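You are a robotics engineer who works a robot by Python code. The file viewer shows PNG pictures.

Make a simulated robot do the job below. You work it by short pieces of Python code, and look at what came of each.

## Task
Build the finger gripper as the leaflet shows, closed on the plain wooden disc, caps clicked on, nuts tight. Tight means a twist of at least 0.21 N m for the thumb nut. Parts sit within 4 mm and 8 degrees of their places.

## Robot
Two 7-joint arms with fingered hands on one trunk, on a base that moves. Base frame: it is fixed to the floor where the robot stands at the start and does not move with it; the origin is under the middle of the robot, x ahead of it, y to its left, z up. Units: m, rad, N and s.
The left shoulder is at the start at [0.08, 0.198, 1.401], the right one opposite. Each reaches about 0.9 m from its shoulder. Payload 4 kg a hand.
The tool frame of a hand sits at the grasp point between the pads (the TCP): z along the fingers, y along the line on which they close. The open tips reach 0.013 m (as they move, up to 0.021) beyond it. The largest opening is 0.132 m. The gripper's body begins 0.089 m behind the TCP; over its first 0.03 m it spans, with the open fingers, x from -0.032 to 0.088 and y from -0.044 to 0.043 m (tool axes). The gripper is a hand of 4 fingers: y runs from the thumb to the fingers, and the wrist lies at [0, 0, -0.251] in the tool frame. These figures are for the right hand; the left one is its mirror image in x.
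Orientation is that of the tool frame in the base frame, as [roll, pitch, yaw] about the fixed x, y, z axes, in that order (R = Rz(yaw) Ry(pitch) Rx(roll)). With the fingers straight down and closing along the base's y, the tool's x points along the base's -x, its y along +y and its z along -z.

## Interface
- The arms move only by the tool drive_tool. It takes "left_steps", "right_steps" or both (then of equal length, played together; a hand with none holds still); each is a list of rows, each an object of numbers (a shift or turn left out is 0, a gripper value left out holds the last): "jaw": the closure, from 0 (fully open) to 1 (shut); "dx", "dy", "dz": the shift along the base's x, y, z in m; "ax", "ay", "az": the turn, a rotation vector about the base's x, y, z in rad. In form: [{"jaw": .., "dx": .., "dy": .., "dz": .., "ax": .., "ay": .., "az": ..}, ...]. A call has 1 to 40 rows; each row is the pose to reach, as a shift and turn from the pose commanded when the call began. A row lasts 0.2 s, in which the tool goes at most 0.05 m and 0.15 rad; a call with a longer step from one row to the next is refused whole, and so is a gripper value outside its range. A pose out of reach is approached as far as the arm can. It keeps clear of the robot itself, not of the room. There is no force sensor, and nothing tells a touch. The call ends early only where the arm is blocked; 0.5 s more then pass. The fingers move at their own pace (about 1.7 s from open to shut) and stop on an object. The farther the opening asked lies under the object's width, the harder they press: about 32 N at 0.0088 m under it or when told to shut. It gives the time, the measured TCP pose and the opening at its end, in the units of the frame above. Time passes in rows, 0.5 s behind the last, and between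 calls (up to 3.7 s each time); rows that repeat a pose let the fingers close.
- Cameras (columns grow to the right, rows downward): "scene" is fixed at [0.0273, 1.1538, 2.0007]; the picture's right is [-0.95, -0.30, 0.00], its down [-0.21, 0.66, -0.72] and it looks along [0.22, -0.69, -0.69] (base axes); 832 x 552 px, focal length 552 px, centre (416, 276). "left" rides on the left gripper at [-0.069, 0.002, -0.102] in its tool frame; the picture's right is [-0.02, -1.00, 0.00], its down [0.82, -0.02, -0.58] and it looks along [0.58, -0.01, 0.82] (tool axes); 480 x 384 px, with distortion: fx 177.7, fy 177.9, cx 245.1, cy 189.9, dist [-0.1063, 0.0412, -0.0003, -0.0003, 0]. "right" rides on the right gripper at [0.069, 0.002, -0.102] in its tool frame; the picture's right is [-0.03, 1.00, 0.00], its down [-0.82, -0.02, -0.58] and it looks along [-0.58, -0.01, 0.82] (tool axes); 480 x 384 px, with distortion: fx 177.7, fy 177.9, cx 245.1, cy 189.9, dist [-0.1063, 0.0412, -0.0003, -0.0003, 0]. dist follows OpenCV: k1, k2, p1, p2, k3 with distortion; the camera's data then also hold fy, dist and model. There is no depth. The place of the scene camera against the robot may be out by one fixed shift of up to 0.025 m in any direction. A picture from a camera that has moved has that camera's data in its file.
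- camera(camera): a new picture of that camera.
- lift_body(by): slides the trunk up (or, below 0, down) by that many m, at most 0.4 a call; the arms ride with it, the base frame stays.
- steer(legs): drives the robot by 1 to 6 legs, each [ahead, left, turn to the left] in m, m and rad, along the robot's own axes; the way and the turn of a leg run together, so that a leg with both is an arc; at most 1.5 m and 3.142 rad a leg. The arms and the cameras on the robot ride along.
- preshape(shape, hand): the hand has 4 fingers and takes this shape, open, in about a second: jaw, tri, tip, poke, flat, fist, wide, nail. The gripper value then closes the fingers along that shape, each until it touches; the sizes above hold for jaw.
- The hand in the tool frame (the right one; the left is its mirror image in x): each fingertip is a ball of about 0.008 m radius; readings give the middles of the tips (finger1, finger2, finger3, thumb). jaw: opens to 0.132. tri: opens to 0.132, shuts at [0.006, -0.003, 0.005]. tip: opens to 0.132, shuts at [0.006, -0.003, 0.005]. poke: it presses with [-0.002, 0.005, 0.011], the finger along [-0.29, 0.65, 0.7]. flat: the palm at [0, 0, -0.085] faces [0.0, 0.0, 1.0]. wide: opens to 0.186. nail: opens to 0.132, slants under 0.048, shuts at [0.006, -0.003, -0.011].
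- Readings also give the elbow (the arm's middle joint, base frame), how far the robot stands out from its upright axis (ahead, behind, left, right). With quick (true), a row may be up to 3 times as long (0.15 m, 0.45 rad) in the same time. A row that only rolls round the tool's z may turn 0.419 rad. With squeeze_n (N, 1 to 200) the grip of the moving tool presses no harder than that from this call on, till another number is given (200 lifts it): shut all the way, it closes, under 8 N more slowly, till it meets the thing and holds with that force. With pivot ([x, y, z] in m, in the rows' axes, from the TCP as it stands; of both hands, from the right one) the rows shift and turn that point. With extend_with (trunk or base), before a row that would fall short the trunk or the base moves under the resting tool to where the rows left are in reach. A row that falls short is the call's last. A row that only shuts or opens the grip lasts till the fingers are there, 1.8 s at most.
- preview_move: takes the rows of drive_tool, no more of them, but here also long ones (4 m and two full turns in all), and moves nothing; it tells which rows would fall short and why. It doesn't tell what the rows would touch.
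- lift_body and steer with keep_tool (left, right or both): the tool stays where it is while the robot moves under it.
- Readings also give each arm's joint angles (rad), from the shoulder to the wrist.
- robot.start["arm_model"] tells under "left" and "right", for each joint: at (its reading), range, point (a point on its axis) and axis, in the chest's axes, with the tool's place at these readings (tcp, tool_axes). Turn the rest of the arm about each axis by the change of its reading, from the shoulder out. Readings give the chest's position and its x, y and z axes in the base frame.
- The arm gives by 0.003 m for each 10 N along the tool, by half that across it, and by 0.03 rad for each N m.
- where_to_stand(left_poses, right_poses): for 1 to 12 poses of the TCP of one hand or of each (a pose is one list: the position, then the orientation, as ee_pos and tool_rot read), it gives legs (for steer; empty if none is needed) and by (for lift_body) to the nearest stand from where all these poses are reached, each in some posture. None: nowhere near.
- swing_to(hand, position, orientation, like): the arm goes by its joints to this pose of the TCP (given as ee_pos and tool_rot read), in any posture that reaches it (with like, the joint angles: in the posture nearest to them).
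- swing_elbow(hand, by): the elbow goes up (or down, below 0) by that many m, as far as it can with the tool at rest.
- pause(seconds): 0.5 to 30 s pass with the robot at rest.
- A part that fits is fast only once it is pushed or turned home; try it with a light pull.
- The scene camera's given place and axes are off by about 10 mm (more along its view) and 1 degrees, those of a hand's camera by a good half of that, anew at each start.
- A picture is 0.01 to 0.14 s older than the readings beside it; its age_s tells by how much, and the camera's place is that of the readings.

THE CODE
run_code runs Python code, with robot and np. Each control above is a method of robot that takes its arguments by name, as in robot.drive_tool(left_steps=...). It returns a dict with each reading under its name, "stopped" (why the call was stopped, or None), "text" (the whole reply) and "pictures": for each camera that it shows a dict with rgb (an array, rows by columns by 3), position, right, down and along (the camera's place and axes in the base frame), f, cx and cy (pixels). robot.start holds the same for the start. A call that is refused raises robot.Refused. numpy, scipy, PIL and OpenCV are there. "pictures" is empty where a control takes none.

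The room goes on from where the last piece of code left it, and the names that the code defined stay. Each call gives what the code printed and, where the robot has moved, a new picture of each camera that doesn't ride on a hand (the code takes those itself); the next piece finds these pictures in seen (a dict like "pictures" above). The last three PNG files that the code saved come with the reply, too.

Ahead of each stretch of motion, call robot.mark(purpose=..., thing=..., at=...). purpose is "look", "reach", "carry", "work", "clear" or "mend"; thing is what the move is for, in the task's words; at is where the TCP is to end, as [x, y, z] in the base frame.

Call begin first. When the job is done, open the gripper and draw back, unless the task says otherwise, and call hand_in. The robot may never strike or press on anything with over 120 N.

Request:
begin()

```text
The code runs in /workdir/runs/start0.
time_s: 0.0
left_ee_pos: [0.3476, 0.3996, 0.9868]
left_tool_rot: [3.141, 0.0, 3.141]
left_width: 0.1319
left_shape: jaw
left_fingertips: [[-0.018, 0.0738, 0.0049], [0.018, 0.0735, 0.0046], [0.0175, -0.0738, 0.0042], [-0.0184, -0.0743, 0.0051]]
left_joint angles: [0.648, -0.564, 1.216, 1.339, 1.094, -2.637, 2.018]
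left_elbow: [0.1126, 0.2215, 1.1454]
right_ee_pos: [0.3181, 0.0258, 1.0523]
right_tool_rot: [-3.141, 0.0, 3.141]
right_width: 0.1317
right_shape: jaw
right_fingertips: [[0.018, 0.074, 0.0053], [-0.018, 0.0739, 0.0051], [-0.0185, -0.0733, 0.0055], [0.0179, -0.0744, 0.0051]]
right_joint angles: [-0.756, -0.731, 1.583, 1.206, 1.854, 2.852, 1.038]
right_elbow: [0.1087, -0.1697, 1.1923]
trunk travel left (down, up): [-0.81, 0.03]
robot x, y, heading: [-0.0008, -0.0024, -0.0]
stands out: [0.443, 0.275, 0.483, 0.358]
chest position: [0.0006, 0.0017, 1.4001]
chest axes: [[1.0, 0.0, -0.001], [0.0, 1.0, -0.0007], [0.001, 0.0007, 1.0]]
at 0 s; pictures: scene
```

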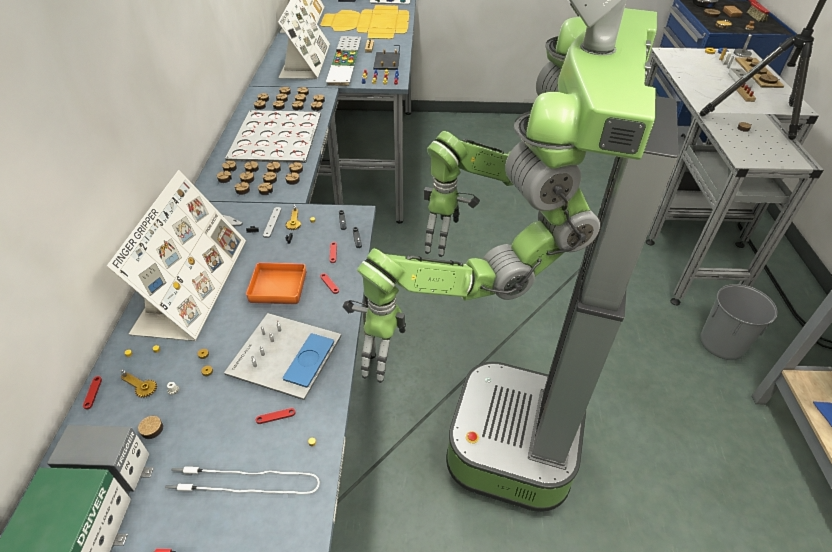

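```python
import numpy as np, cv2
from PIL import Image
print(robot.start.keys())
print(robot.start['arm_model'])
print(robot.start['text'])
r=robot.camera(camera='scene'); print(r['text']); 
sc=r['pictures']['scene']; print({k:v for k,v in sc.items() if k!='rgb'})
def save(name,img,box=None,s=1):
    if box is not None:
        x0,y0,x1,y1=box; img=img[y0:y1,x0:x1]
    if s!=1: img=cv2.resize(img,None,fx=s,fy=s,interpolation=cv2.INTER_CUBIC)
    Image.fromarray(img).save(name)
save('a.png',sc['rgb'],(60,160,400,480),4)
L=robot.camera(camera='left')['pictures']['left']; R=robot.camera(camera='right')['pictures']['right']
print({k:v for k,v in L.items() if k!='rgb'});print({k:v for k,v in R.items() if k!='rgb'})
save('l.png',L['rgb'],None,2);save('r.png',R['rgb'],None,2)
```

```text
dict_keys(['stopped', 'text', 'time_s', 'left_ee_pos', 'left_tool_rot', 'left_width', 'left_shape', 'left_fingertips', 'left_joint angles', 'left_elbow', 'right_ee_pos', 'right_tool_rot', 'right_width', 'right_shape', 'right_fingertips', 'right_joint angles', 'right_elbow', 'trunk travel left (down, up)', 'robot x, y, heading', 'stands out', 'chest position', 'chest axes', 'pictures', 'arm_model'])
{'left': {'at': [0.64682, -0.56392, 1.21667, 1.33832, 1.09415, -2.63754, 2.01812], 'range': [[-1.8675, 1.8675], [-1.15192, 2.16421], [-0.45379, 1.65806], [0.03491, 2.56563], [-2.86234, 2.86234], [-2.86234, 2.86234], [-3.00197, 3.00197]], 'point': [[0.0785, 0.1964, 0.1004], [0.0786, 0.1965, 0.0004], [0.0071, 0.1425, -0.1417], [0.1114, 0.2213, -0.2531], [0.1943, 0.2839, -0.246], [0.3454, 0.398, -0.1611], [0.3455, 0.3982, -0.2311]], 'axis': [[-0.001, -0.0007, 1.0], [0.6027, -0.798, 0.0], [0.6027, -0.798, 0.0], [0.6027, -0.798, 0.0], [-0.7282, -0.5499, -0.4091], [-0.3759, -0.7818, 0.4975], [-0.0017, -0.0027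, 1.0]], 'slides': [False, False, False, False, False, False, False], 'tcp': [0.3458, 0.3986, -0.4125], 'tool_axes': [[-1.0, 0.0006, -0.0017], [0.0006, 1.0, 0.0027], [0.0017, 0.0027, -1.0]]}, 'right': {'at': [-0.75625, -0.73129, 1.58389, 1.20672, 1.85371, 2.85257, 1.03917], 'range': [[-1.8675, 1.8675], [-1.15192, 2.16421], [-0.45379, 1.65806], [0.03491, 2.56563], [-2.86234, 2.86234], [-2.86234, 2.86234], [-3.00197, 3.00197]], 'point': [[0.0785, -0.1987, 0.1001], [0.0786, -0.1986, 0.0001], [-0.0029, -0.2755, -0.1251], [0.1064, -0.1724, -0.2083], [0.1814, -0.1016, -0.1942], [0.3146, 0.0241, -0.0966], [0.3147, 0.0241, -0.1666]], 'axis': [[0.001, 0.0007, -1.0], [0.6862, -0.7274, 0.0002], [0.6862, -0.7274, 0.0002], [0.6862, -0.7274, 0.0002], [0.6419, 0.6056, 0.4703], [0.4397, 0.747, -0.4986], [0.0017, 0.0011, -1.0]], 'slides': [False, False, False, False, False, False, False], 'tcp': [0.315, 0.0243, -0.3479], 'tool_axes': [[-1.0, -0.0002, -0.0017], [-0.0002, 1.0, 0.0011], [0.0017, 0.0011, -1.0]]}}
time_s: 0.0
left_ee_pos: [0.3476, 0.3996, 0.9868]
left_tool_rot: [3.141, 0.0, 3.141]
left_width: 0.1319
left_shape: jaw
left_fingertips: [[-0.018, 0.0738, 0.0049], [0.018, 0.0735, 0.0046], [0.0175, -0.0738, 0.0042], [-0.0184, -0.0743, 0.0051]]
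left_joint angles: [0.648, -0.564, 1.216, 1.339, 1.094, -2.637, 2.018]
left_elbow: [0.1126, 0.2215, 1.1454]
right_ee_pos: [0.3181, 0.0258, 1.0523]
right_tool_rot: [-3.141, 0.0, 3.141]
right_width: 0.1317
right_shape: jaw
right_fingertips: [[0.018, 0.074, 0.0053], [-0.018, 0.0739, 0.0051], [-0.0185, -0.0733, 0.0055], [0.0179, -0.0744, 0.0051]]
right_joint angles: [-0.756, -0.731, 1.583, 1.206, 1.854, 2.852, 1.038]
right_elbow: [0.1087, -0.1697, 1.1923]
trunk travel left (down, up): [-0.81, 0.03]
robot x, y, heading: [-0.0008, -0.0024, -0.0]
stands out: [0.443, 0.275, 0.483, 0.358]
chest position: [0.0006, 0.0017, 1.4001]
chest axes: [[1.0, 0.0, -0.001], [0.0, 1.0, -0.0007], [0.001, 0.0007, 1.0]]
taken
{'position': array([0.0273, 1.1538, 2.0007]), 'right': array([-0.9531, -0.3027,  0.    ]), 'down': array([-0.2103,  0.6623, -0.7191]), 'along': array([ 0.2177, -0.6854, -0.6949]), 'f': 551.5, 'cx': 416.0, 'cy': 276.0, 'age_s': 0.092}
{'position': array([0.4164, 0.402 , 1.089 ]), 'right': array([ 0.0258, -0.9997, -0.0022]), 'down': array([-0.8159, -0.0222,  0.5778]), 'along': array([-0.5776, -0.0131, -0.8162]), 'f': 177.7, 'cx': 245.1, 'cy': 189.9, 'fy': 177.9, 'dist': array([-0.1063,  0.0412, -0.0003, -0.0003,  0.    ]), 'model': 'radial', 'age_s': 0.043}
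{'position': array([0.247 , 0.0282, 1.1536]), 'right': array([ 2.540e-02,  9.997e-01, -9.000e-04]), 'down': array([ 0.8161, -0.0201,  0.5775]), 'along': array([ 0.5773, -0.0155, -0.8163]), 'f': 177.7, 'cx': 245.1, 'cy': 189.9, 'fy': 177.9, 'dist': array([-0.1063,  0.0412, -0.0003, -0.0003,  0.    ]), 'model': 'radial', 'age_s': 0.035}
at 0 s; pictures: a.png, l.png, r.png
```

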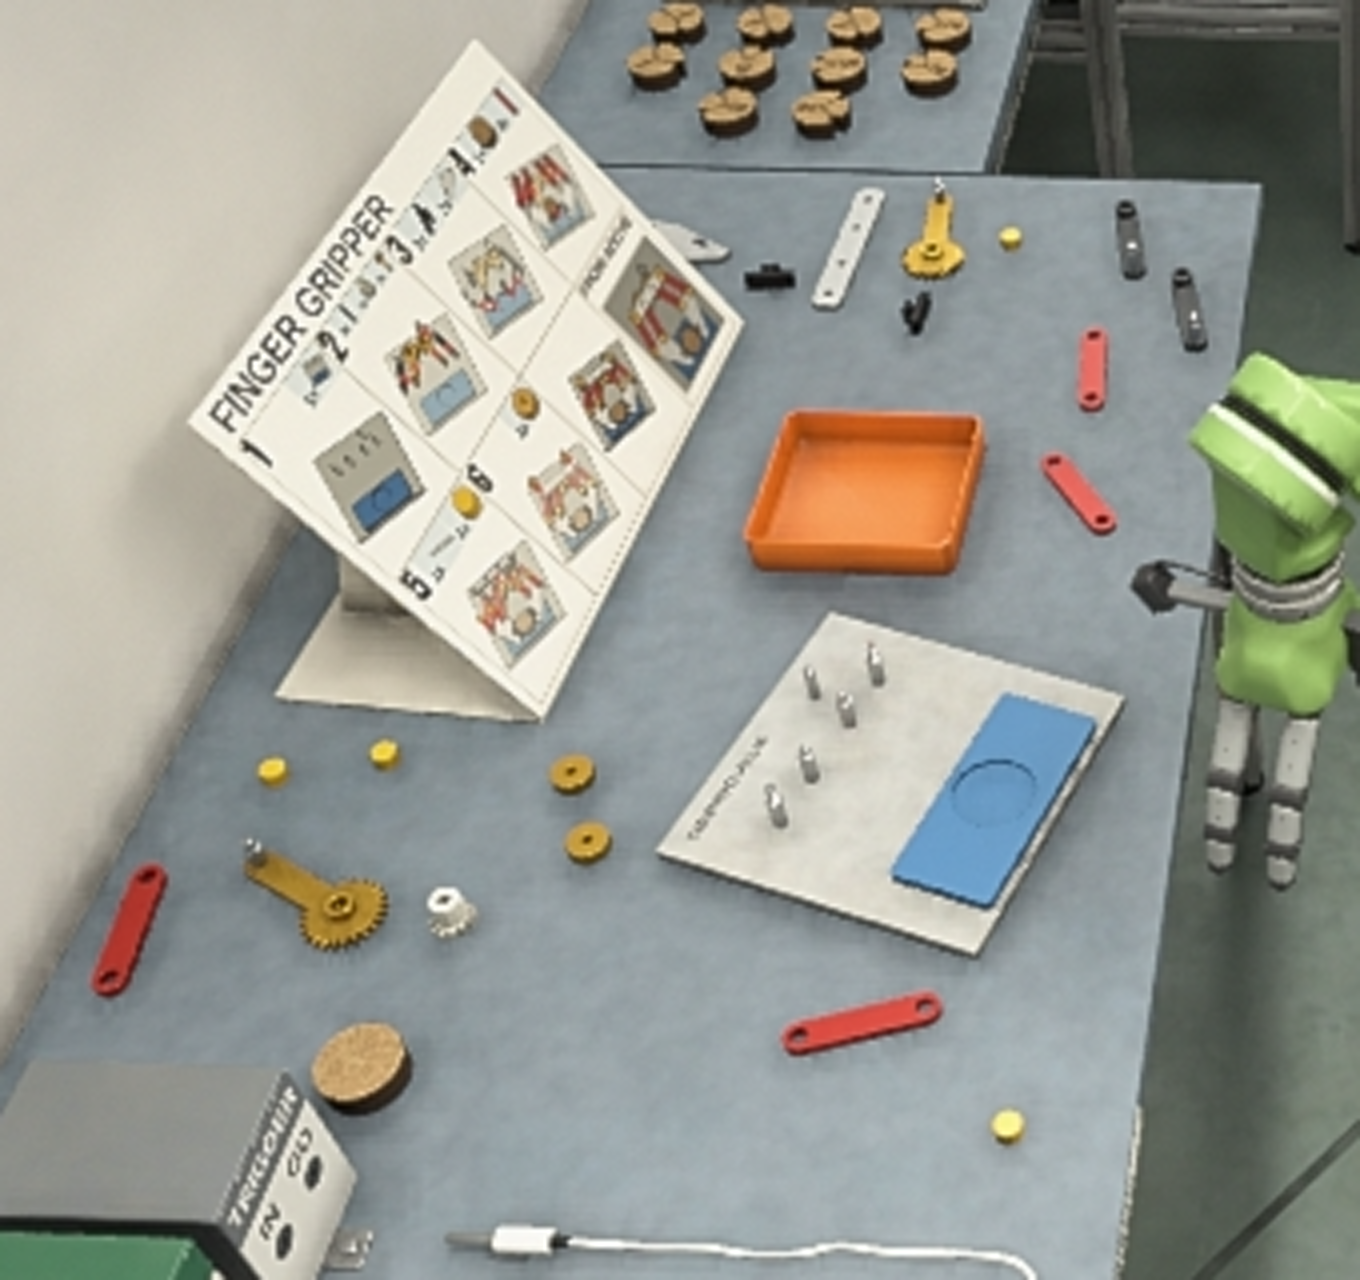

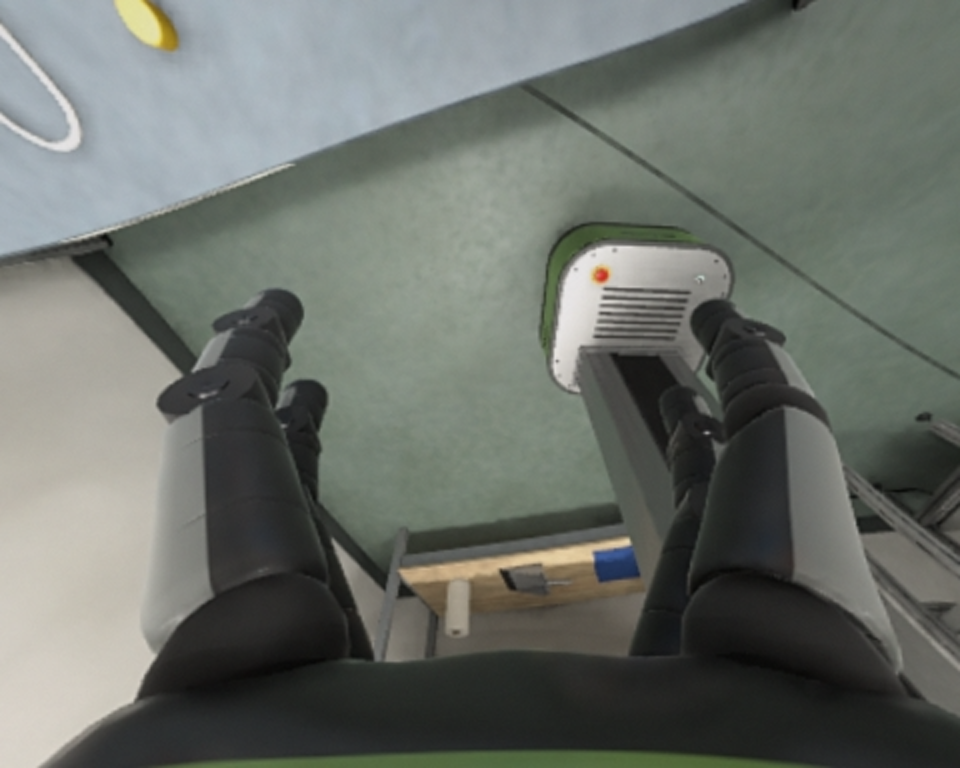

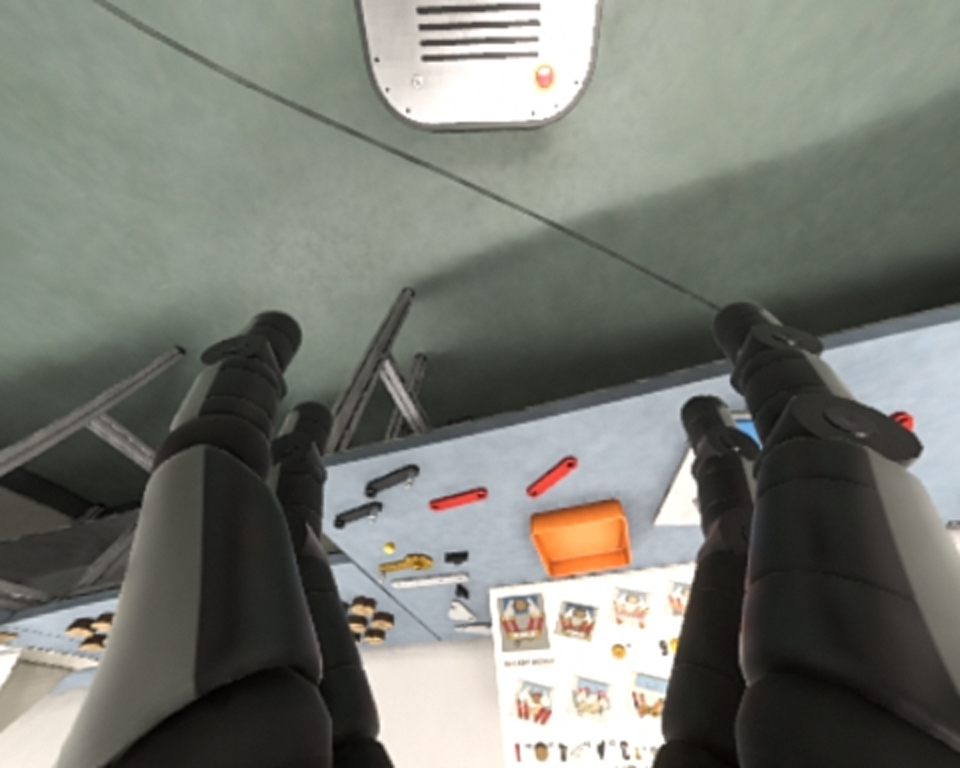

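```python
from scipy.spatial.transform import Rotation as Rot
def ray(c,u,v):
    if 'dist' in c:
        K=np.array([[c['f'],0,c['cx']],[0,c['fy'],c['cy']],[0,0,1.]])
        p=cv2.undistortPointsIter(np.array([[[u,v]]],float),K,np.array(c['dist'],float),None,None,(cv2.TERM_CRITERIA_COUNT|cv2.TERM_CRITERIA_EPS,100,1e-9))[0,0]
    else: p=[(u-c['cx'])/c['f'],(v-c['cy'])/c['f']]
    d=c['right']*p[0]+c['down']*p[1]+c['along']; return d/np.linalg.norm(d)
def onz(c,u,v,z):
    d=ray(c,u,v); return c['position']+d*(z-c['position'][2])/d[2]
def proj(c,P):
    P=np.asarray(P,float); q=P-c['position']
    x=q@c['right']/(q@c['along']); y=q@c['down']/(q@c['along'])
    if 'dist' in c:
        k1,k2,p1,p2,k3=c['dist']; r2=x*x+y*y; s=1+k1*r2+k2*r2**2+k3*r2**3
        x,y=x*s+2*p1*x*y+p2*(r2+2*x*x), y*s+p1*(r2+2*y*y)+2*p2*x*y
        return np.stack([c['f']*x+c['cx'],c['fy']*y+c['cy']],-1)
    return np.stack([c['f']*x+c['cx'],c['f']*y+c['cy']],-1)
def tri(obs):
    A=np.zeros((3,3));b=np.zeros(3)
    for c,u,v in obs:
        d=ray(c,u,v);M=np.eye(3)-np.outer(d,d);A+=M;b+=M@c['position']
    P=np.linalg.solve(A,b)
    return P,[np.round(proj(c,P)-[u,v],1) for c,u,v in obs]
np.set_printoptions(precision=4,suppress=True,linewidth=150)
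S0=sc;L0=L;R0=R
def s4(x,y): return (60+(x+.5)/4-.5,160+(y+.5)/4-.5)
print(tri([(S0,*s4(1010,238)),(R0,389/2,548/2)]))
print(tri([(S0,*s4(1093,368)),(R0,458/2,498/2)]))
print(tri([(S0,*s4(1078,492)),(R0,552/2,476/2)]))
print(tri([(S0,*s4(1008,1126)),(L0,146/2,22/2)]))
print(tri([(S0,*s4(744,320)),(R0,490/2,589/2)]))
save('r.png',R0['rgb'],(160,200,380,384),6)
```

```text
(array([ 0.8155, -0.1575,  0.8366]), [array([-0.1, -1. ]), array([ 0.6, -0.8])])
(array([ 0.6833, -0.0292,  0.8313]), [array([-0.3, -0.8]), array([ 0.4, -0.8])])
(array([0.637 , 0.1045, 0.8314]), [array([-0.4, -0.8]), array([ 0.3, -0.9])])
(array([0.4633, 0.5956, 0.8187]), [array([-0.3, -0.1]), array([0.9, 1.2])])
(array([0.9738, 0.01  , 0.8377]), [array([-0.1, -0.5]), array([ 0.2, -0.4])])
at 0 s; pictures: r.png
```

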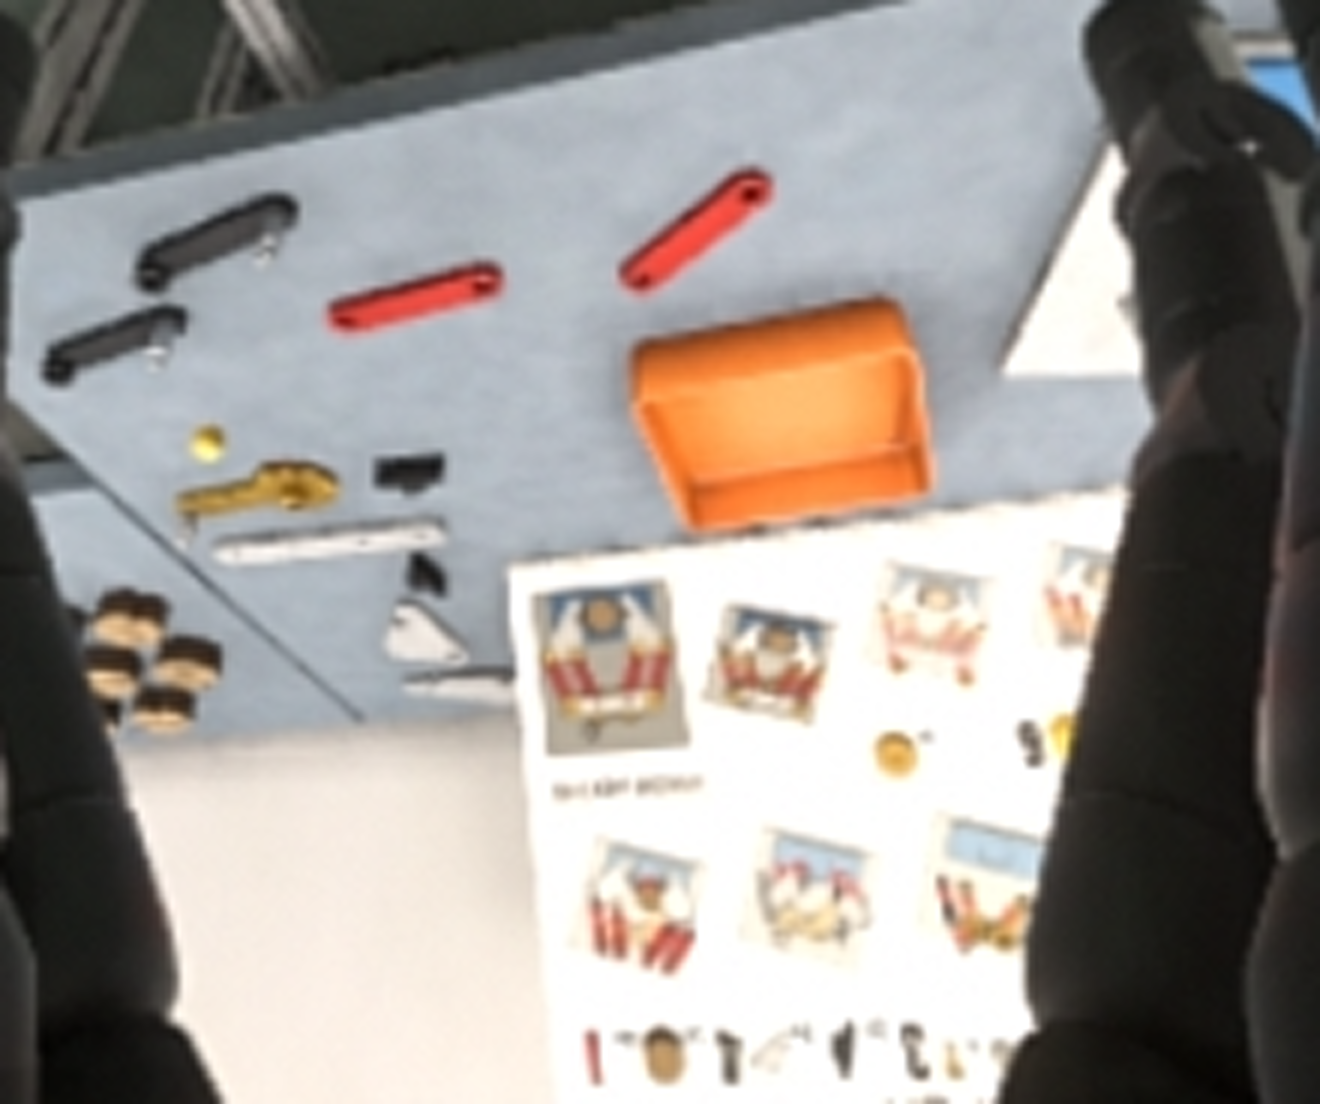

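```python
def avg(cam,n=4):
    ps=[robot.camera(camera=cam)['pictures'][cam] for i in range(n)]
    c=dict(ps[-1]); c['rgb']=np.mean([p['rgb'].astype(float) for p in ps],0).round().astype(np.uint8); return c
S0=avg('scene',8)
def ortho(c,O,ex,ey,w,h,res,interp=cv2.INTER_CUBIC):
    u,v=np.meshgrid(np.arange(int(w/res)),np.arange(int(h/res)))
    P=np.asarray(O)+u[...,None]*res*np.asarray(ex)+v[...,None]*res*np.asarray(ey)
    uv=proj(c,P).astype(np.float32)
    bad=((P-c['position'])@c['along'])<=0.005
    uv[bad]=-10
    return cv2.remap(c['rgb'],uv[...,0],uv[...,1],interp)
def top(c,x0,x1,y0,y1,z,res,grid=0.05,name=None):
    im=ortho(c,[x1,y1,z],[0,-1,0],[-1,0,0],y1-y0,x1-x0,res).copy()
    if grid:
        for x in np.arange(np.ceil(x0/grid)*grid,x1,grid):
            r=int(round((x1-x)/res)); cv2.line(im,(0,r),(12,r),(255,0,255),1); cv2.putText(im,'%.3f'%x if grid<.01 else '%.2f'%x,(14,r+4),0,0.4,(255,0,255),1)
            for y in np.arange(np.ceil(y0/grid)*grid,y1,grid):
                cv2.circle(im,(int(round((y1-y)/res)),r),1,(255,0,255),-1)
        for y in np.arange(np.ceil(y0/grid)*grid,y1,grid):
            q=int(round((y1-y)/res)); cv2.line(im,(q,0),(q,12),(255,0,255),1); cv2.putText(im,'%.2f'%y,(q-14,24),0,0.4,(255,0,255),1)
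    if name: Image.fromarray(im).save(name)
    return im
top(S0,0.35,1.2,-0.35,0.85,0.828,0.0008,name='a.png')
src=np.float32([s4(188,422),s4(474,40),s4(744,320),s4(542,720)])
H=cv2.getPerspectiveTransform(src,np.float32([[0,0],[1500,0],[1500,1000],[0,1000]]))
Image.fromarray(cv2.warpPerspective(S0['rgb'],H,(1500,1000),flags=cv2.INTER_CUBIC)).save('b.png')
print(onz(S0,*s4(542,720),0.83),onz(S0,*s4(744,320),0.83))
```

```text
[0.8929 0.4197 0.83  ] [0.9784 0.0046 0.83  ]
at 0 s; pictures: a.png, b.png
```

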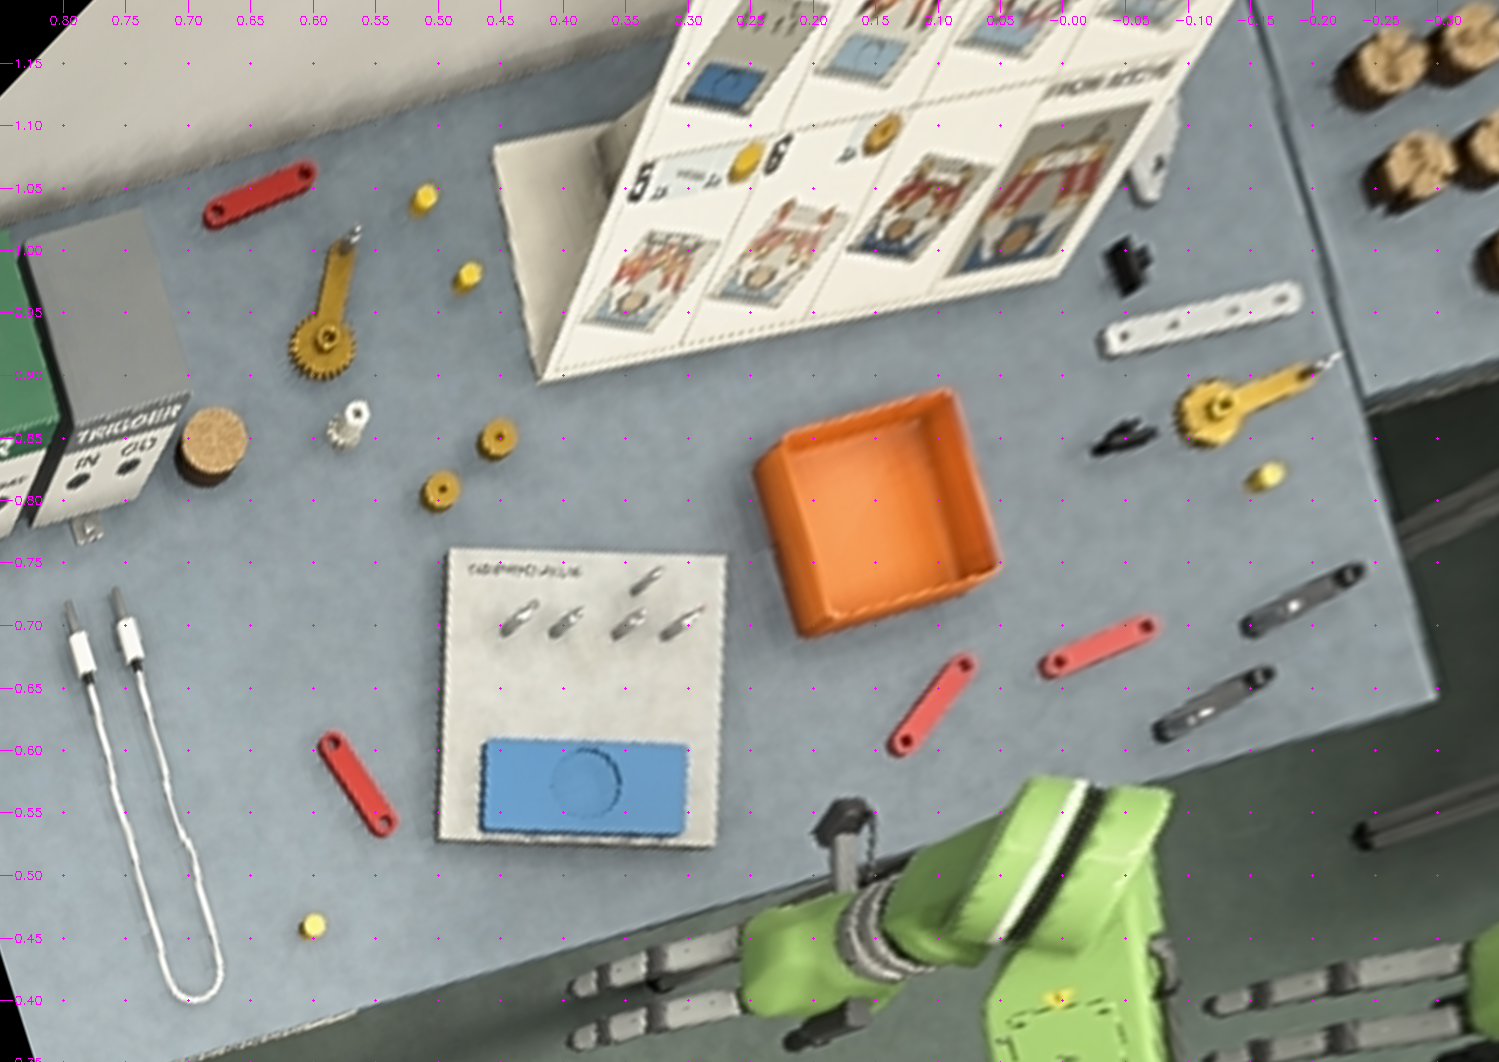

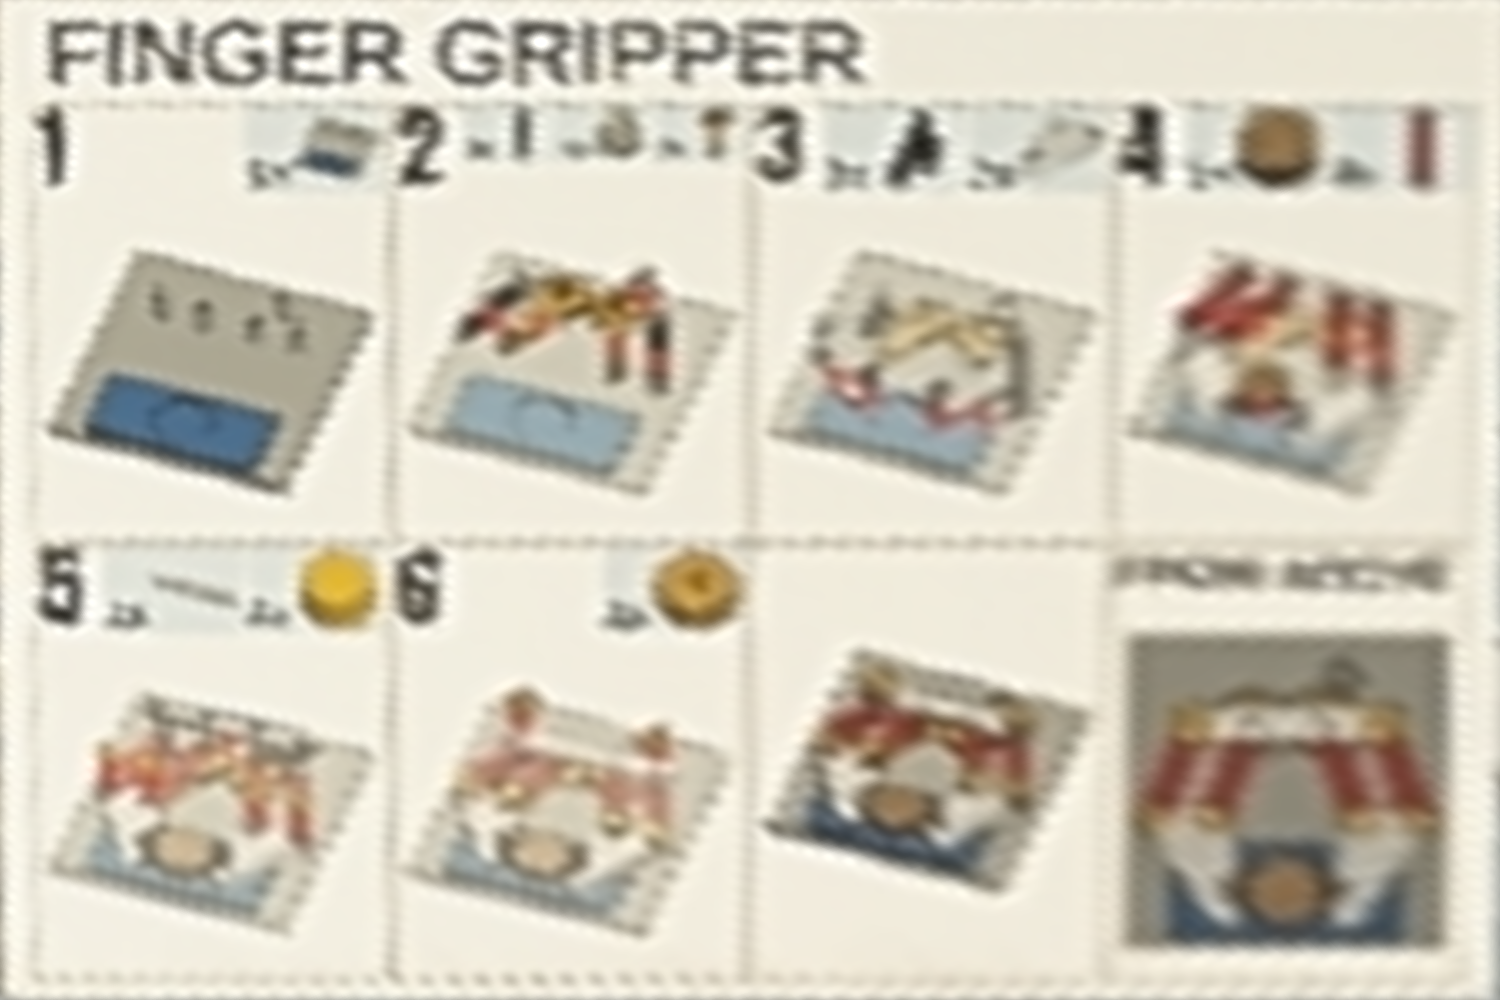

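```python
from scipy.optimize import least_squares
AM=robot.start['arm_model']
def fk(hand,q,full=False):
    m=AM[hand]; R=np.eye(3); t=np.zeros(3); pts=[]
    for i in range(7):
        a=np.array(m['axis'][i]);a/=np.linalg.norm(a);p=np.array(m['point'][i])
        pts.append(R@p+t)
        Ri=Rot.from_rotvec(a*(q[i]-m['at'][i])).as_matrix()
        t=t+R@(p-Ri@p);R=R@Ri
    P=R@np.array(m['tcp'])+t; A=R@np.array(m['tool_axes']).T
    return (P,A,np.array(pts)) if full else (P,A)
def Rz(a): return Rot.from_rotvec([0,0,a]).as_matrix()
def Ry(a): return Rot.from_rotvec([0,a,0]).as_matrix()
def Rx(a): return Rot.from_rotvec([a,0,0]).as_matrix()
RD=np.diag([-1.,1,-1])
def ik(hand,P,A,stand,q0=None,n=1):
    x,y,h,zc=stand; Pc=Rz(-h)@(np.array(P)-[x,y,zc]); Ac=Rz(-h)@A
    rg=np.array(AM[hand]['range']); out=[]
    for k in range(n):
        qs=np.array(AM[hand]['at'] if q0 is None else q0) if k==0 else rg[:,0]+np.random.rand(7)*(rg[:,1]-rg[:,0])
        qs=np.clip(qs,rg[:,0]+.02,rg[:,1]-.02)
        def f(q):
            p,a=fk(hand,q); return np.r_[p-Pc,0.2*Rot.from_matrix(a@Ac.T).as_rotvec(),1e-4*(q-qs)]
        s=least_squares(f,qs,bounds=(rg[:,0]+.01,rg[:,1]-.01),max_nfev=60)
        out.append((np.linalg.norm(s.fun[:6]),s.x))
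    return out
st=(0.0,0.0,0,1.30)
for d in [0.15,0.2,0.25,0.3,0.4,0.5,0.55,0.6,0.63]:
    e,q=ik('left',[0.08+d,0.2,0.83],RD,st)[0]; print(d,round(e,4),q,fk('left',q,True)[2][3])
BL=onz(S0,*s4(542,720),0.83);BR=onz(S0,*s4(744,320),0.83)
ex=(BR-BL)/np.linalg.norm(BR-BL); back=np.cross([0,0,1],ex)
def f(p):
    up=back*np.sin(p[0])+np.array([0,0,np.cos(p[0])])
    return np.r_[proj(S0,BL+up*p[1])-s4(188,422),proj(S0,BR+up*p[1])-s4(474,40)]
s=least_squares(f,[.5,.3]);print(s.x,s.fun,ex,back,np.linalg.norm(BR-BL))
LF=dict(BL=BL,ex=ex,up=back*np.sin(s.x[0])+np.array([0,0,np.cos(s.x[0])]),h=s.x[1],w=np.linalg.norm(BR-BL))
LF['n']=np.cross(LF['ex'],LF['up']);print(LF)
save('a.png',S0['rgb'],(330,0,720,552),2)
```

```text
0.15 0.0 [ 0.0226 -0.8919  0.5638  2.2027  0.9072 -2.3948  2.4547] [-0.0718  0.1933 -0.2758]
0.2 0.0 [ 0.017  -0.9328  0.9142  1.8685  0.8752 -2.3494  2.4284] [-0.0232  0.195  -0.2683]
0.25 0.0 [ 0.0136 -0.8146  1.0272  1.6476  0.8884 -2.3683  2.4449] [ 0.0273  0.196  -0.2715]
0.3 0.0 [ 0.0113 -0.6348  1.0362  1.4718  0.9053 -2.3922  2.4641] [ 0.078   0.1967 -0.2754]
0.4 0.0 [ 0.0085 -0.2607  1.0034  1.0835  0.8469 -2.3077  2.4084] [ 0.1757  0.1975 -0.2612]
0.5 0.0 [ 0.0068  0.2275  0.7057  0.8047  0.7538 -2.1612  2.3171] [ 0.2731  0.198  -0.2341]
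0.55 0.0 [ 0.0062  0.5201  0.4782  0.6474  0.6737 -2.0207  2.2375] [ 0.323   0.1982 -0.2058]
0.6 0.0 [ 0.0057  0.9799  0.0528  0.423   0.542  -1.7536  2.1061] [ 0.3809  0.1984 -0.1481]
0.63 0.0138 [ 0.0054  1.2288 -0.2109  0.3286  0.453  -1.5415  2.0173] [ 0.3988  0.1983 -0.1132]
[0.5143 0.2999] [-0.3219  0.6211  0.371  -0.6029] [ 0.2017 -0.9795  0.    ] [ 0.9795  0.2017 -0.    ] 0.42379628959271376
{'BL': array([0.8929, 0.4197, 0.83  ]), 'ex': array([ 0.2017, -0.9795,  0.    ]), 'up': array([0.4818, 0.0992, 0.8706]), 'h': np.float64(0.29988839037049436), 'w': np.float64(0.42379628959271376), 'n': array([-0.8528, -0.1756,  0.4919])}
at 0 s; pictures: a.png
```

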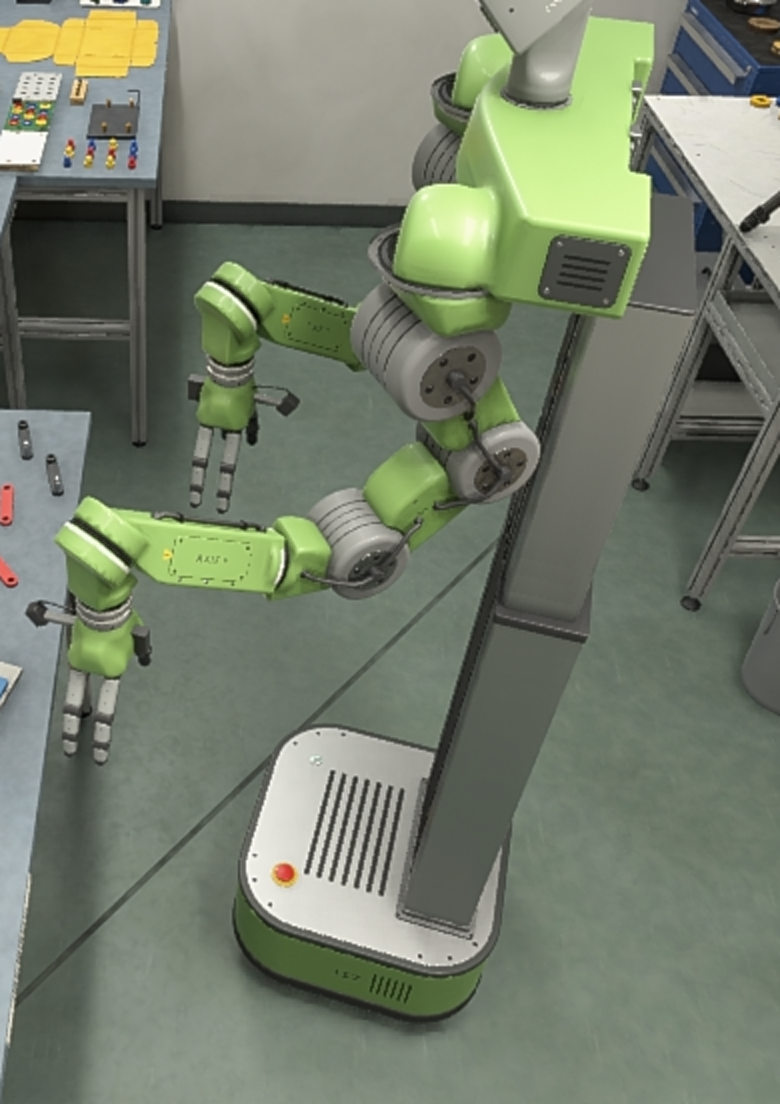

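```python
import pickle,os
from scipy.spatial.transform import Slerp
last=robot.start
def Rm(rpy): return Rot.from_euler('xyz',rpy).as_matrix()
def meas(h,r=None):
    r=r or last; return np.array(r[h+'_ee_pos'],float),Rm(r[h+'_tool_rot'])
cmd={h:meas(h) for h in('left','right')}
def sync(*hs):
    for h in hs or ('left','right'): cmd[h]=meas(h)
def rep(r=None):
    r=r or last
    print('t',r['time_s'],'stopped',r['stopped'],'base',r['robot x, y, heading'],'chest z',r['chest position'][2])
    for h in('left','right'):
        P,A=meas(h,r)
        print(' ',h,P,'rot',r[h+'_tool_rot'],'w',r[h+'_width'],'err mm',np.round((P-cmd[h][0])*1e3,1),'deg',np.round(np.degrees(Rot.from_matrix(A@cmd[h][1].T).as_rotvec()),2),'q',r[h+'_joint angles'])
def leg_to(x,y,h):
    x0,y0,h0=last['robot x, y, heading']; t=h-h0
    d=Rz(-h0)[:2,:2]@np.array([x-x0,y-y0])
    M=np.eye(2) if abs(t)<1e-6 else np.array([[np.sin(t),-(1-np.cos(t))],[1-np.cos(t),np.sin(t)]])/t
    a=np.linalg.solve(M,d); return [float(a[0]),float(a[1]),float(t)]
def steer_to(x,y,h,**kw):
    global last
    last=robot.steer(legs=[leg_to(x,y,h)],**kw); sync(); rep(); return last
PICS={}
def shot(h,name,n=3):
    c=avg(h,n)
    if h!='scene':
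        c['P'],c['A']=meas(h); c['tips']=np.array(last[h+'_fingertips']); c['cmd']=cmd[h]; c['hand']=h; c['q']=last[h+'_joint angles']
    PICS[name]=c; return c
shot('left','L0');shot('right','R0');PICS['S0']=S0
robot.mark(purpose='look',thing='leaflet and base plate',at=[0.56,0.68,0.99])
r=steer_to(0.30,0.22,0.2)
print(r['text'])
a=shot('left','L1');b=shot('right','R1')
save('l.png',a['rgb'],None,2);save('r.png',b['rgb'],None,3)
```

```text
t 3.0 stopped None base [0.3031, 0.2215, 0.21] chest z 1.3996
  left [0.5635 0.6848 0.9854] rot [3.141, -0.003, -2.938] w 0.1319 err mm [0. 0. 0.] deg [0. 0. 0.] q [0.646, -0.562, 1.218, 1.333, 1.094, -2.639, 2.019]
  right [0.6085 0.3129 1.0514] rot [-3.14, -0.002, -2.936] w 0.1317 err mm [0. 0. 0.] deg [0. 0. 0.] q [-0.754, -0.731, 1.587, 1.203, 1.854, 2.854, 1.037]
time_s: 3.0
left_ee_pos: [0.5635, 0.6848, 0.9854]
left_tool_rot: [3.141, -0.003, -2.938]
left_width: 0.1319
left_shape: jaw
left_fingertips: [[-0.018, 0.0738, 0.0049], [0.018, 0.0735, 0.0046], [0.0175, -0.0738, 0.0042], [-0.0184, -0.0743, 0.0051]]
left_joint angles: [0.646, -0.562, 1.218, 1.333, 1.094, -2.639, 2.019]
left_elbow: [0.3675, 0.4608, 1.147]
right_ee_pos: [0.6085, 0.3129, 1.0514]
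right_tool_rot: [-3.14, -0.002, -2.936]
right_width: 0.1317
right_shape: jaw
right_fingertips: [[0.018, 0.074, 0.0053], [-0.018, 0.0739, 0.0051], [-0.0185, -0.0733, 0.0055], [0.0179, -0.0744, 0.0051]]
right_joint angles: [-0.754, -0.731, 1.587, 1.203, 1.854, 2.854, 1.037]
right_elbow: [0.443, 0.0746, 1.194]
trunk travel left (down, up): [-0.81, 0.03]
robot x, y, heading: [0.3031, 0.2215, 0.21]
stands out: [0.444, 0.275, 0.484, 0.357]
chest position: [0.3056, 0.2254, 1.3996]
chest axes: [[0.979, 0.2039, -0.0022], [-0.2039, 0.979, -0.0016], [0.0018, 0.002, 1.0]]
at 3 s; pictures: scene, l.png, r.png
```

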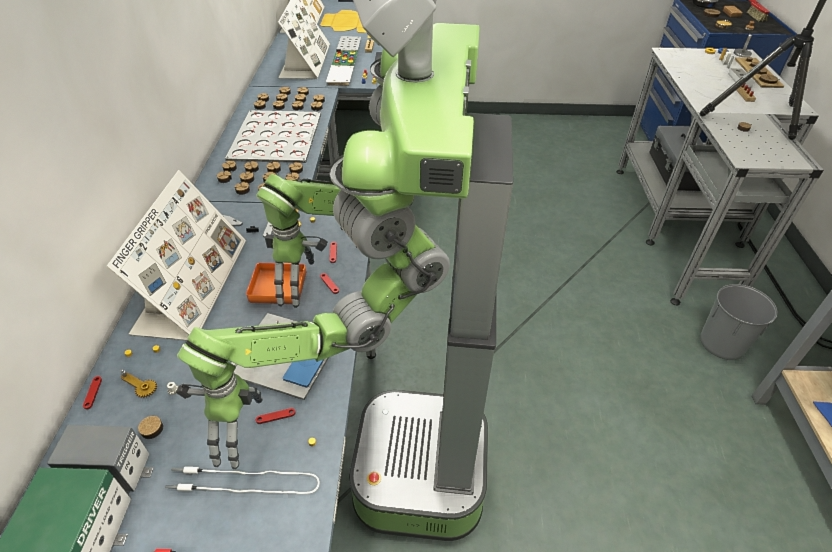

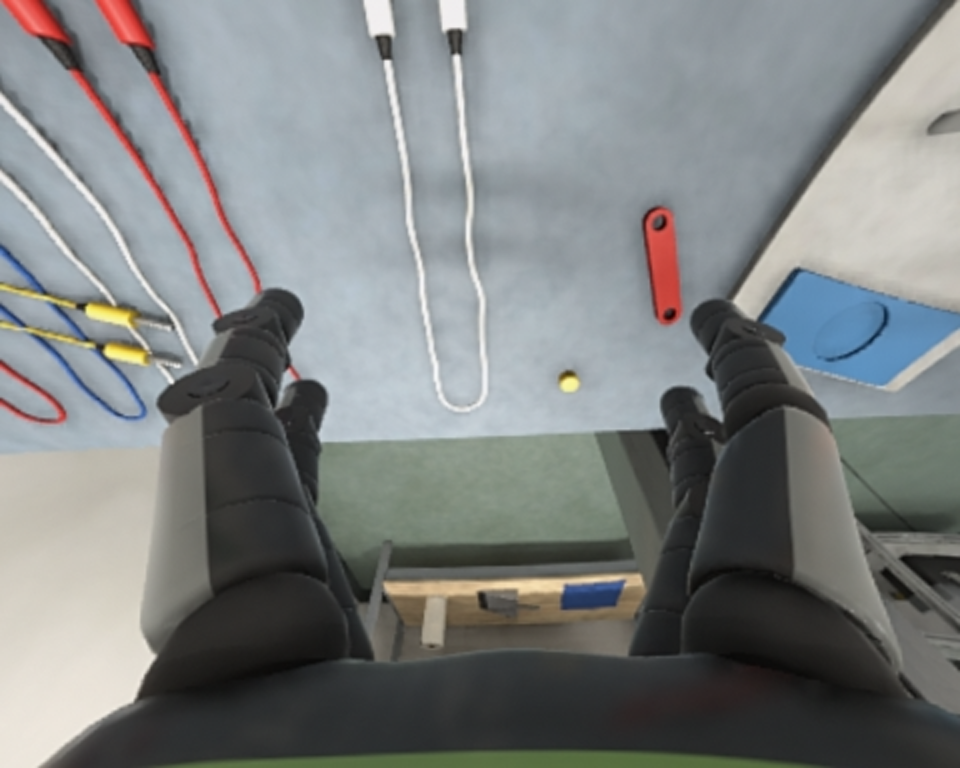

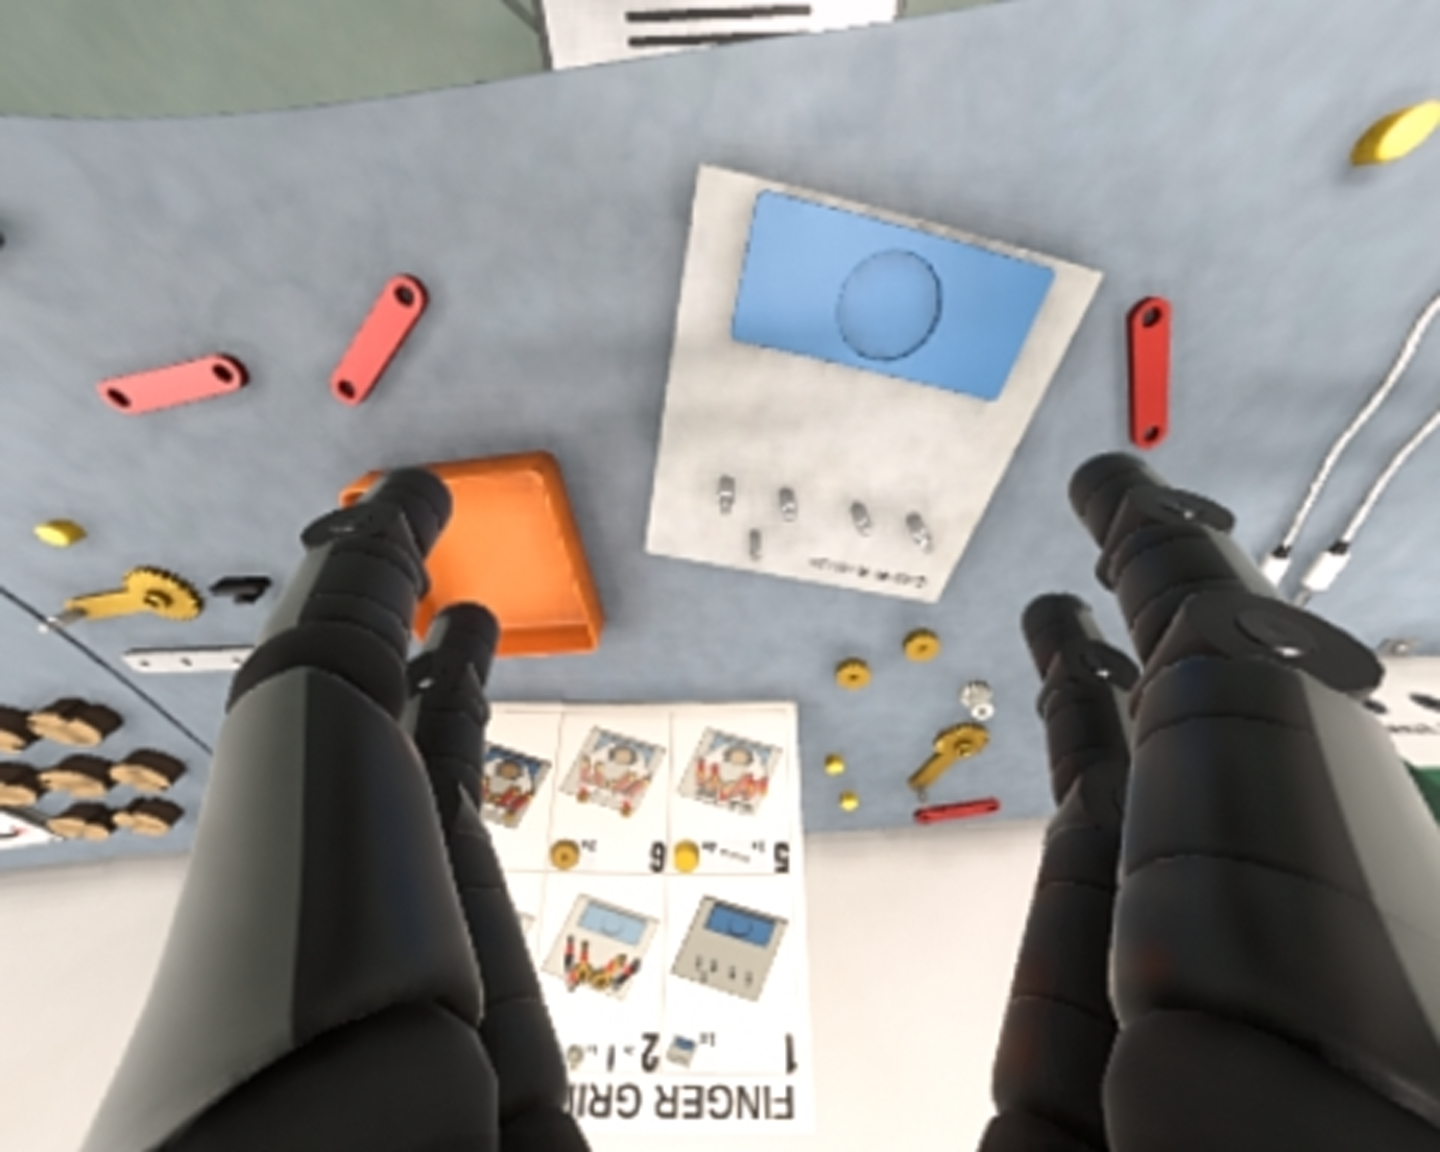

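```python
def down(h,yaw): return Rz(yaw)@RD
def dense(h,wps,v,w,rnd):
    # wps: list of (P,A[,vmax]); returns samples uniform in nominal rows
    Ps=[cmd[h][0]];As=[cmd[h][1]];T=[0.]
    for wp in wps:
        P=np.array(wp[0],float) if wp[0] is not None else Ps[-1];A=wp[1] if wp[1] is not None else As[-1]
        vv=wp[2] if len(wp)>2 else v
        dt=max(np.linalg.norm(P-Ps[-1])/vv,Rot.from_matrix(A@As[-1].T).magnitude()/w,1e-3)
        Ps.append(P);As.append(A);T.append(T[-1]+dt)
    return np.array(Ps),Slerp(T,Rot.from_matrix(np.array(As))),np.array(T)
def plan(h,wps,v=0.04,w=0.13,n=None,rnd=1.0):
    Ps,sl,T=dense(h,wps,v,w,rnd); tot=T[-1]
    if n is None: return int(np.ceil(tot+rnd-1e-6))
    out=[]
    for k in range(1,n+1):
        t=k/n*(tot+rnd)-rnd/2
        ts=np.clip(t+np.linspace(-rnd/2,rnd/2,9),0,tot)
        P=np.array([np.interp(ts,T,Ps[:,i]).mean() for i in range(3)]); A=sl(ts).mean().as_matrix()
        out.append((P,A))
    return out
def torows(h,poses,jaws=None):
    P0,A0=cmd[h];rows=[]
    for i,(P,A) in enumerate(poses):
        d=P-P0;a=Rot.from_matrix(A@A0.T).as_rotvec()
        r=dict(dx=float(d[0]),dy=float(d[1]),dz=float(d[2]),ax=float(a[0]),ay=float(a[1]),az=float(a[2]))
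        if jaws is not None and jaws[i] is not None: r['jaw']=float(jaws[i])
        rows.append(r)
    return rows
def run(poses,jaws={},quiet=False,preview=False,**kw):
    global last
    n=len(next(iter(poses.values())))
    if preview:
        r=robot.preview_move(**{h+'_steps':torows(h,p[:40]) for h,p in poses.items()}); print(r['text']); return r
    for i in range(0,n,40):
        args={h+'_steps':torows(h,p[i:i+40],jaws[h][i:i+40] if h in jaws else None) for h,p in poses.items()}
        last=robot.drive_tool(**args,**kw)
        for h,p in poses.items(): cmd[h]=p[i:i+40][-1]
        if last['stopped']:
            print('STOPPED',last['stopped']); print(last['text'][:600]); rep(); sync(*poses.keys()); return last
    if not quiet: rep()
    return last
def move(left=None,right=None,v=0.04,w=0.13,jl=None,jr=None,rnd=1.0,stretch=True,**kw):
    W={h:x for h,x in(('left',left),('right',right)) if x is not None}
    N={h:plan(h,x,v,w,rnd=rnd) for h,x in W.items()}; n=max(N.values())
    poses={}
    for h,x in W.items():
        p=plan(h,x,v,w,n if stretch else N[h],rnd); poses[h]=p+[p[-1]]*(n-len(p))
    jaws={h:[j]*n for h,j in(('left',jl),('right',jr)) if j is not None}
    return run(poses,jaws,**kw)
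def lpose(u,v,off,tilt):
    z=-LF['n']*np.cos(tilt)-LF['up']*np.sin(tilt); y=-LF['ex']; x=np.cross(y,z)
    return LF['BL']+u*LF['ex']+v*LF['up']+off*LF['n'],np.c_[x,y,z]
def leaf(c,u0,u1,v0,v1,res,name):
    im=ortho(c,LF['BL']+u0*LF['ex']+v1*LF['up'],LF['ex'],-LF['up'],u1-u0,v1-v0,res); Image.fromarray(im).save(name); return im
print(tri([(S0,*s4(542,720)),(PICS['R1'],797/3,703/3)]),tri([(S0,*s4(188,422)),(PICS['R1'],813/3,1133/3)]),BL+LF['up']*LF['h'])
robot.mark(purpose='look',thing='leaflet',at=list(map(float,lpose(0.19,0.17,0.045,0.15)[0])))
steer_to(0.385,0.22,0.21)
P,A=lpose(0.19,0.17,0.045,0.15);print(P,A)
move(left=[(P+LF['n']*0.06+[0,0.06,0],A),(P,A)],right=[([0.70,-0.12,1.0],down('right',0.21))],preview=True)
```

```text
(array([0.8935, 0.42  , 0.833 ]), [array([-0.6, -0.7]), array([ 0.3, -0.8])]) (array([1.0379, 0.4465, 1.094 ]), [array([-0.1, -1.1]), array([ 0.7, -1.5])]) [1.0374 0.4495 1.0911]
t 4.7 stopped None base [0.3834, 0.2219, 0.209] chest z 1.4
  left [0.6463 0.6811 0.9855] rot [3.139, -0.005, -2.938] w 0.1319 err mm [0. 0. 0.] deg [0. 0. 0.] q [0.648, -0.564, 1.22, 1.335, 1.096, -2.639, 2.019]
  right [0.6924 0.3087 1.0518] rot [3.141, -0.003, -2.936] w 0.1317 err mm [0. 0. 0.] deg [0. 0. 0.] q [-0.756, -0.735, 1.588, 1.204, 1.852, 2.854, 1.037]
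[0.9748 0.2426 1.0001] [[-0.6038 -0.2017  0.7712]
 [-0.1243  0.9795  0.1588]
 [-0.7874 -0.     -0.6165]]
right hand would fall short: row 9, 10, 11, 12, 13, 14, 15 (row 9: the arm would meet the robot's body; short by 0.016 m and 0.0 rad; no clear posture reaches the last pose from here; it does with the base 0.1 m ahead and 0.0 to the left; it does with the tool turned by [-0.262, -0.052, 0.0] rad about the base axes; with extend_with the robot looks for a place from which the rows are in reach)
left fingertips at the last pose, as now bent (base frame): [[0.971, 0.317, 1.013], [0.949, 0.313, 0.985], [0.979, 0.168, 0.985], [1.001, 0.173, 1.013]]
right fingertips at the last pose, as now bent (base frame): [[0.664, -0.053, 0.995], [0.699, -0.045, 0.995], [0.73, -0.19, 0.995], [0.694, -0.198, 0.995]]
at 5 s; pictures: scene
```

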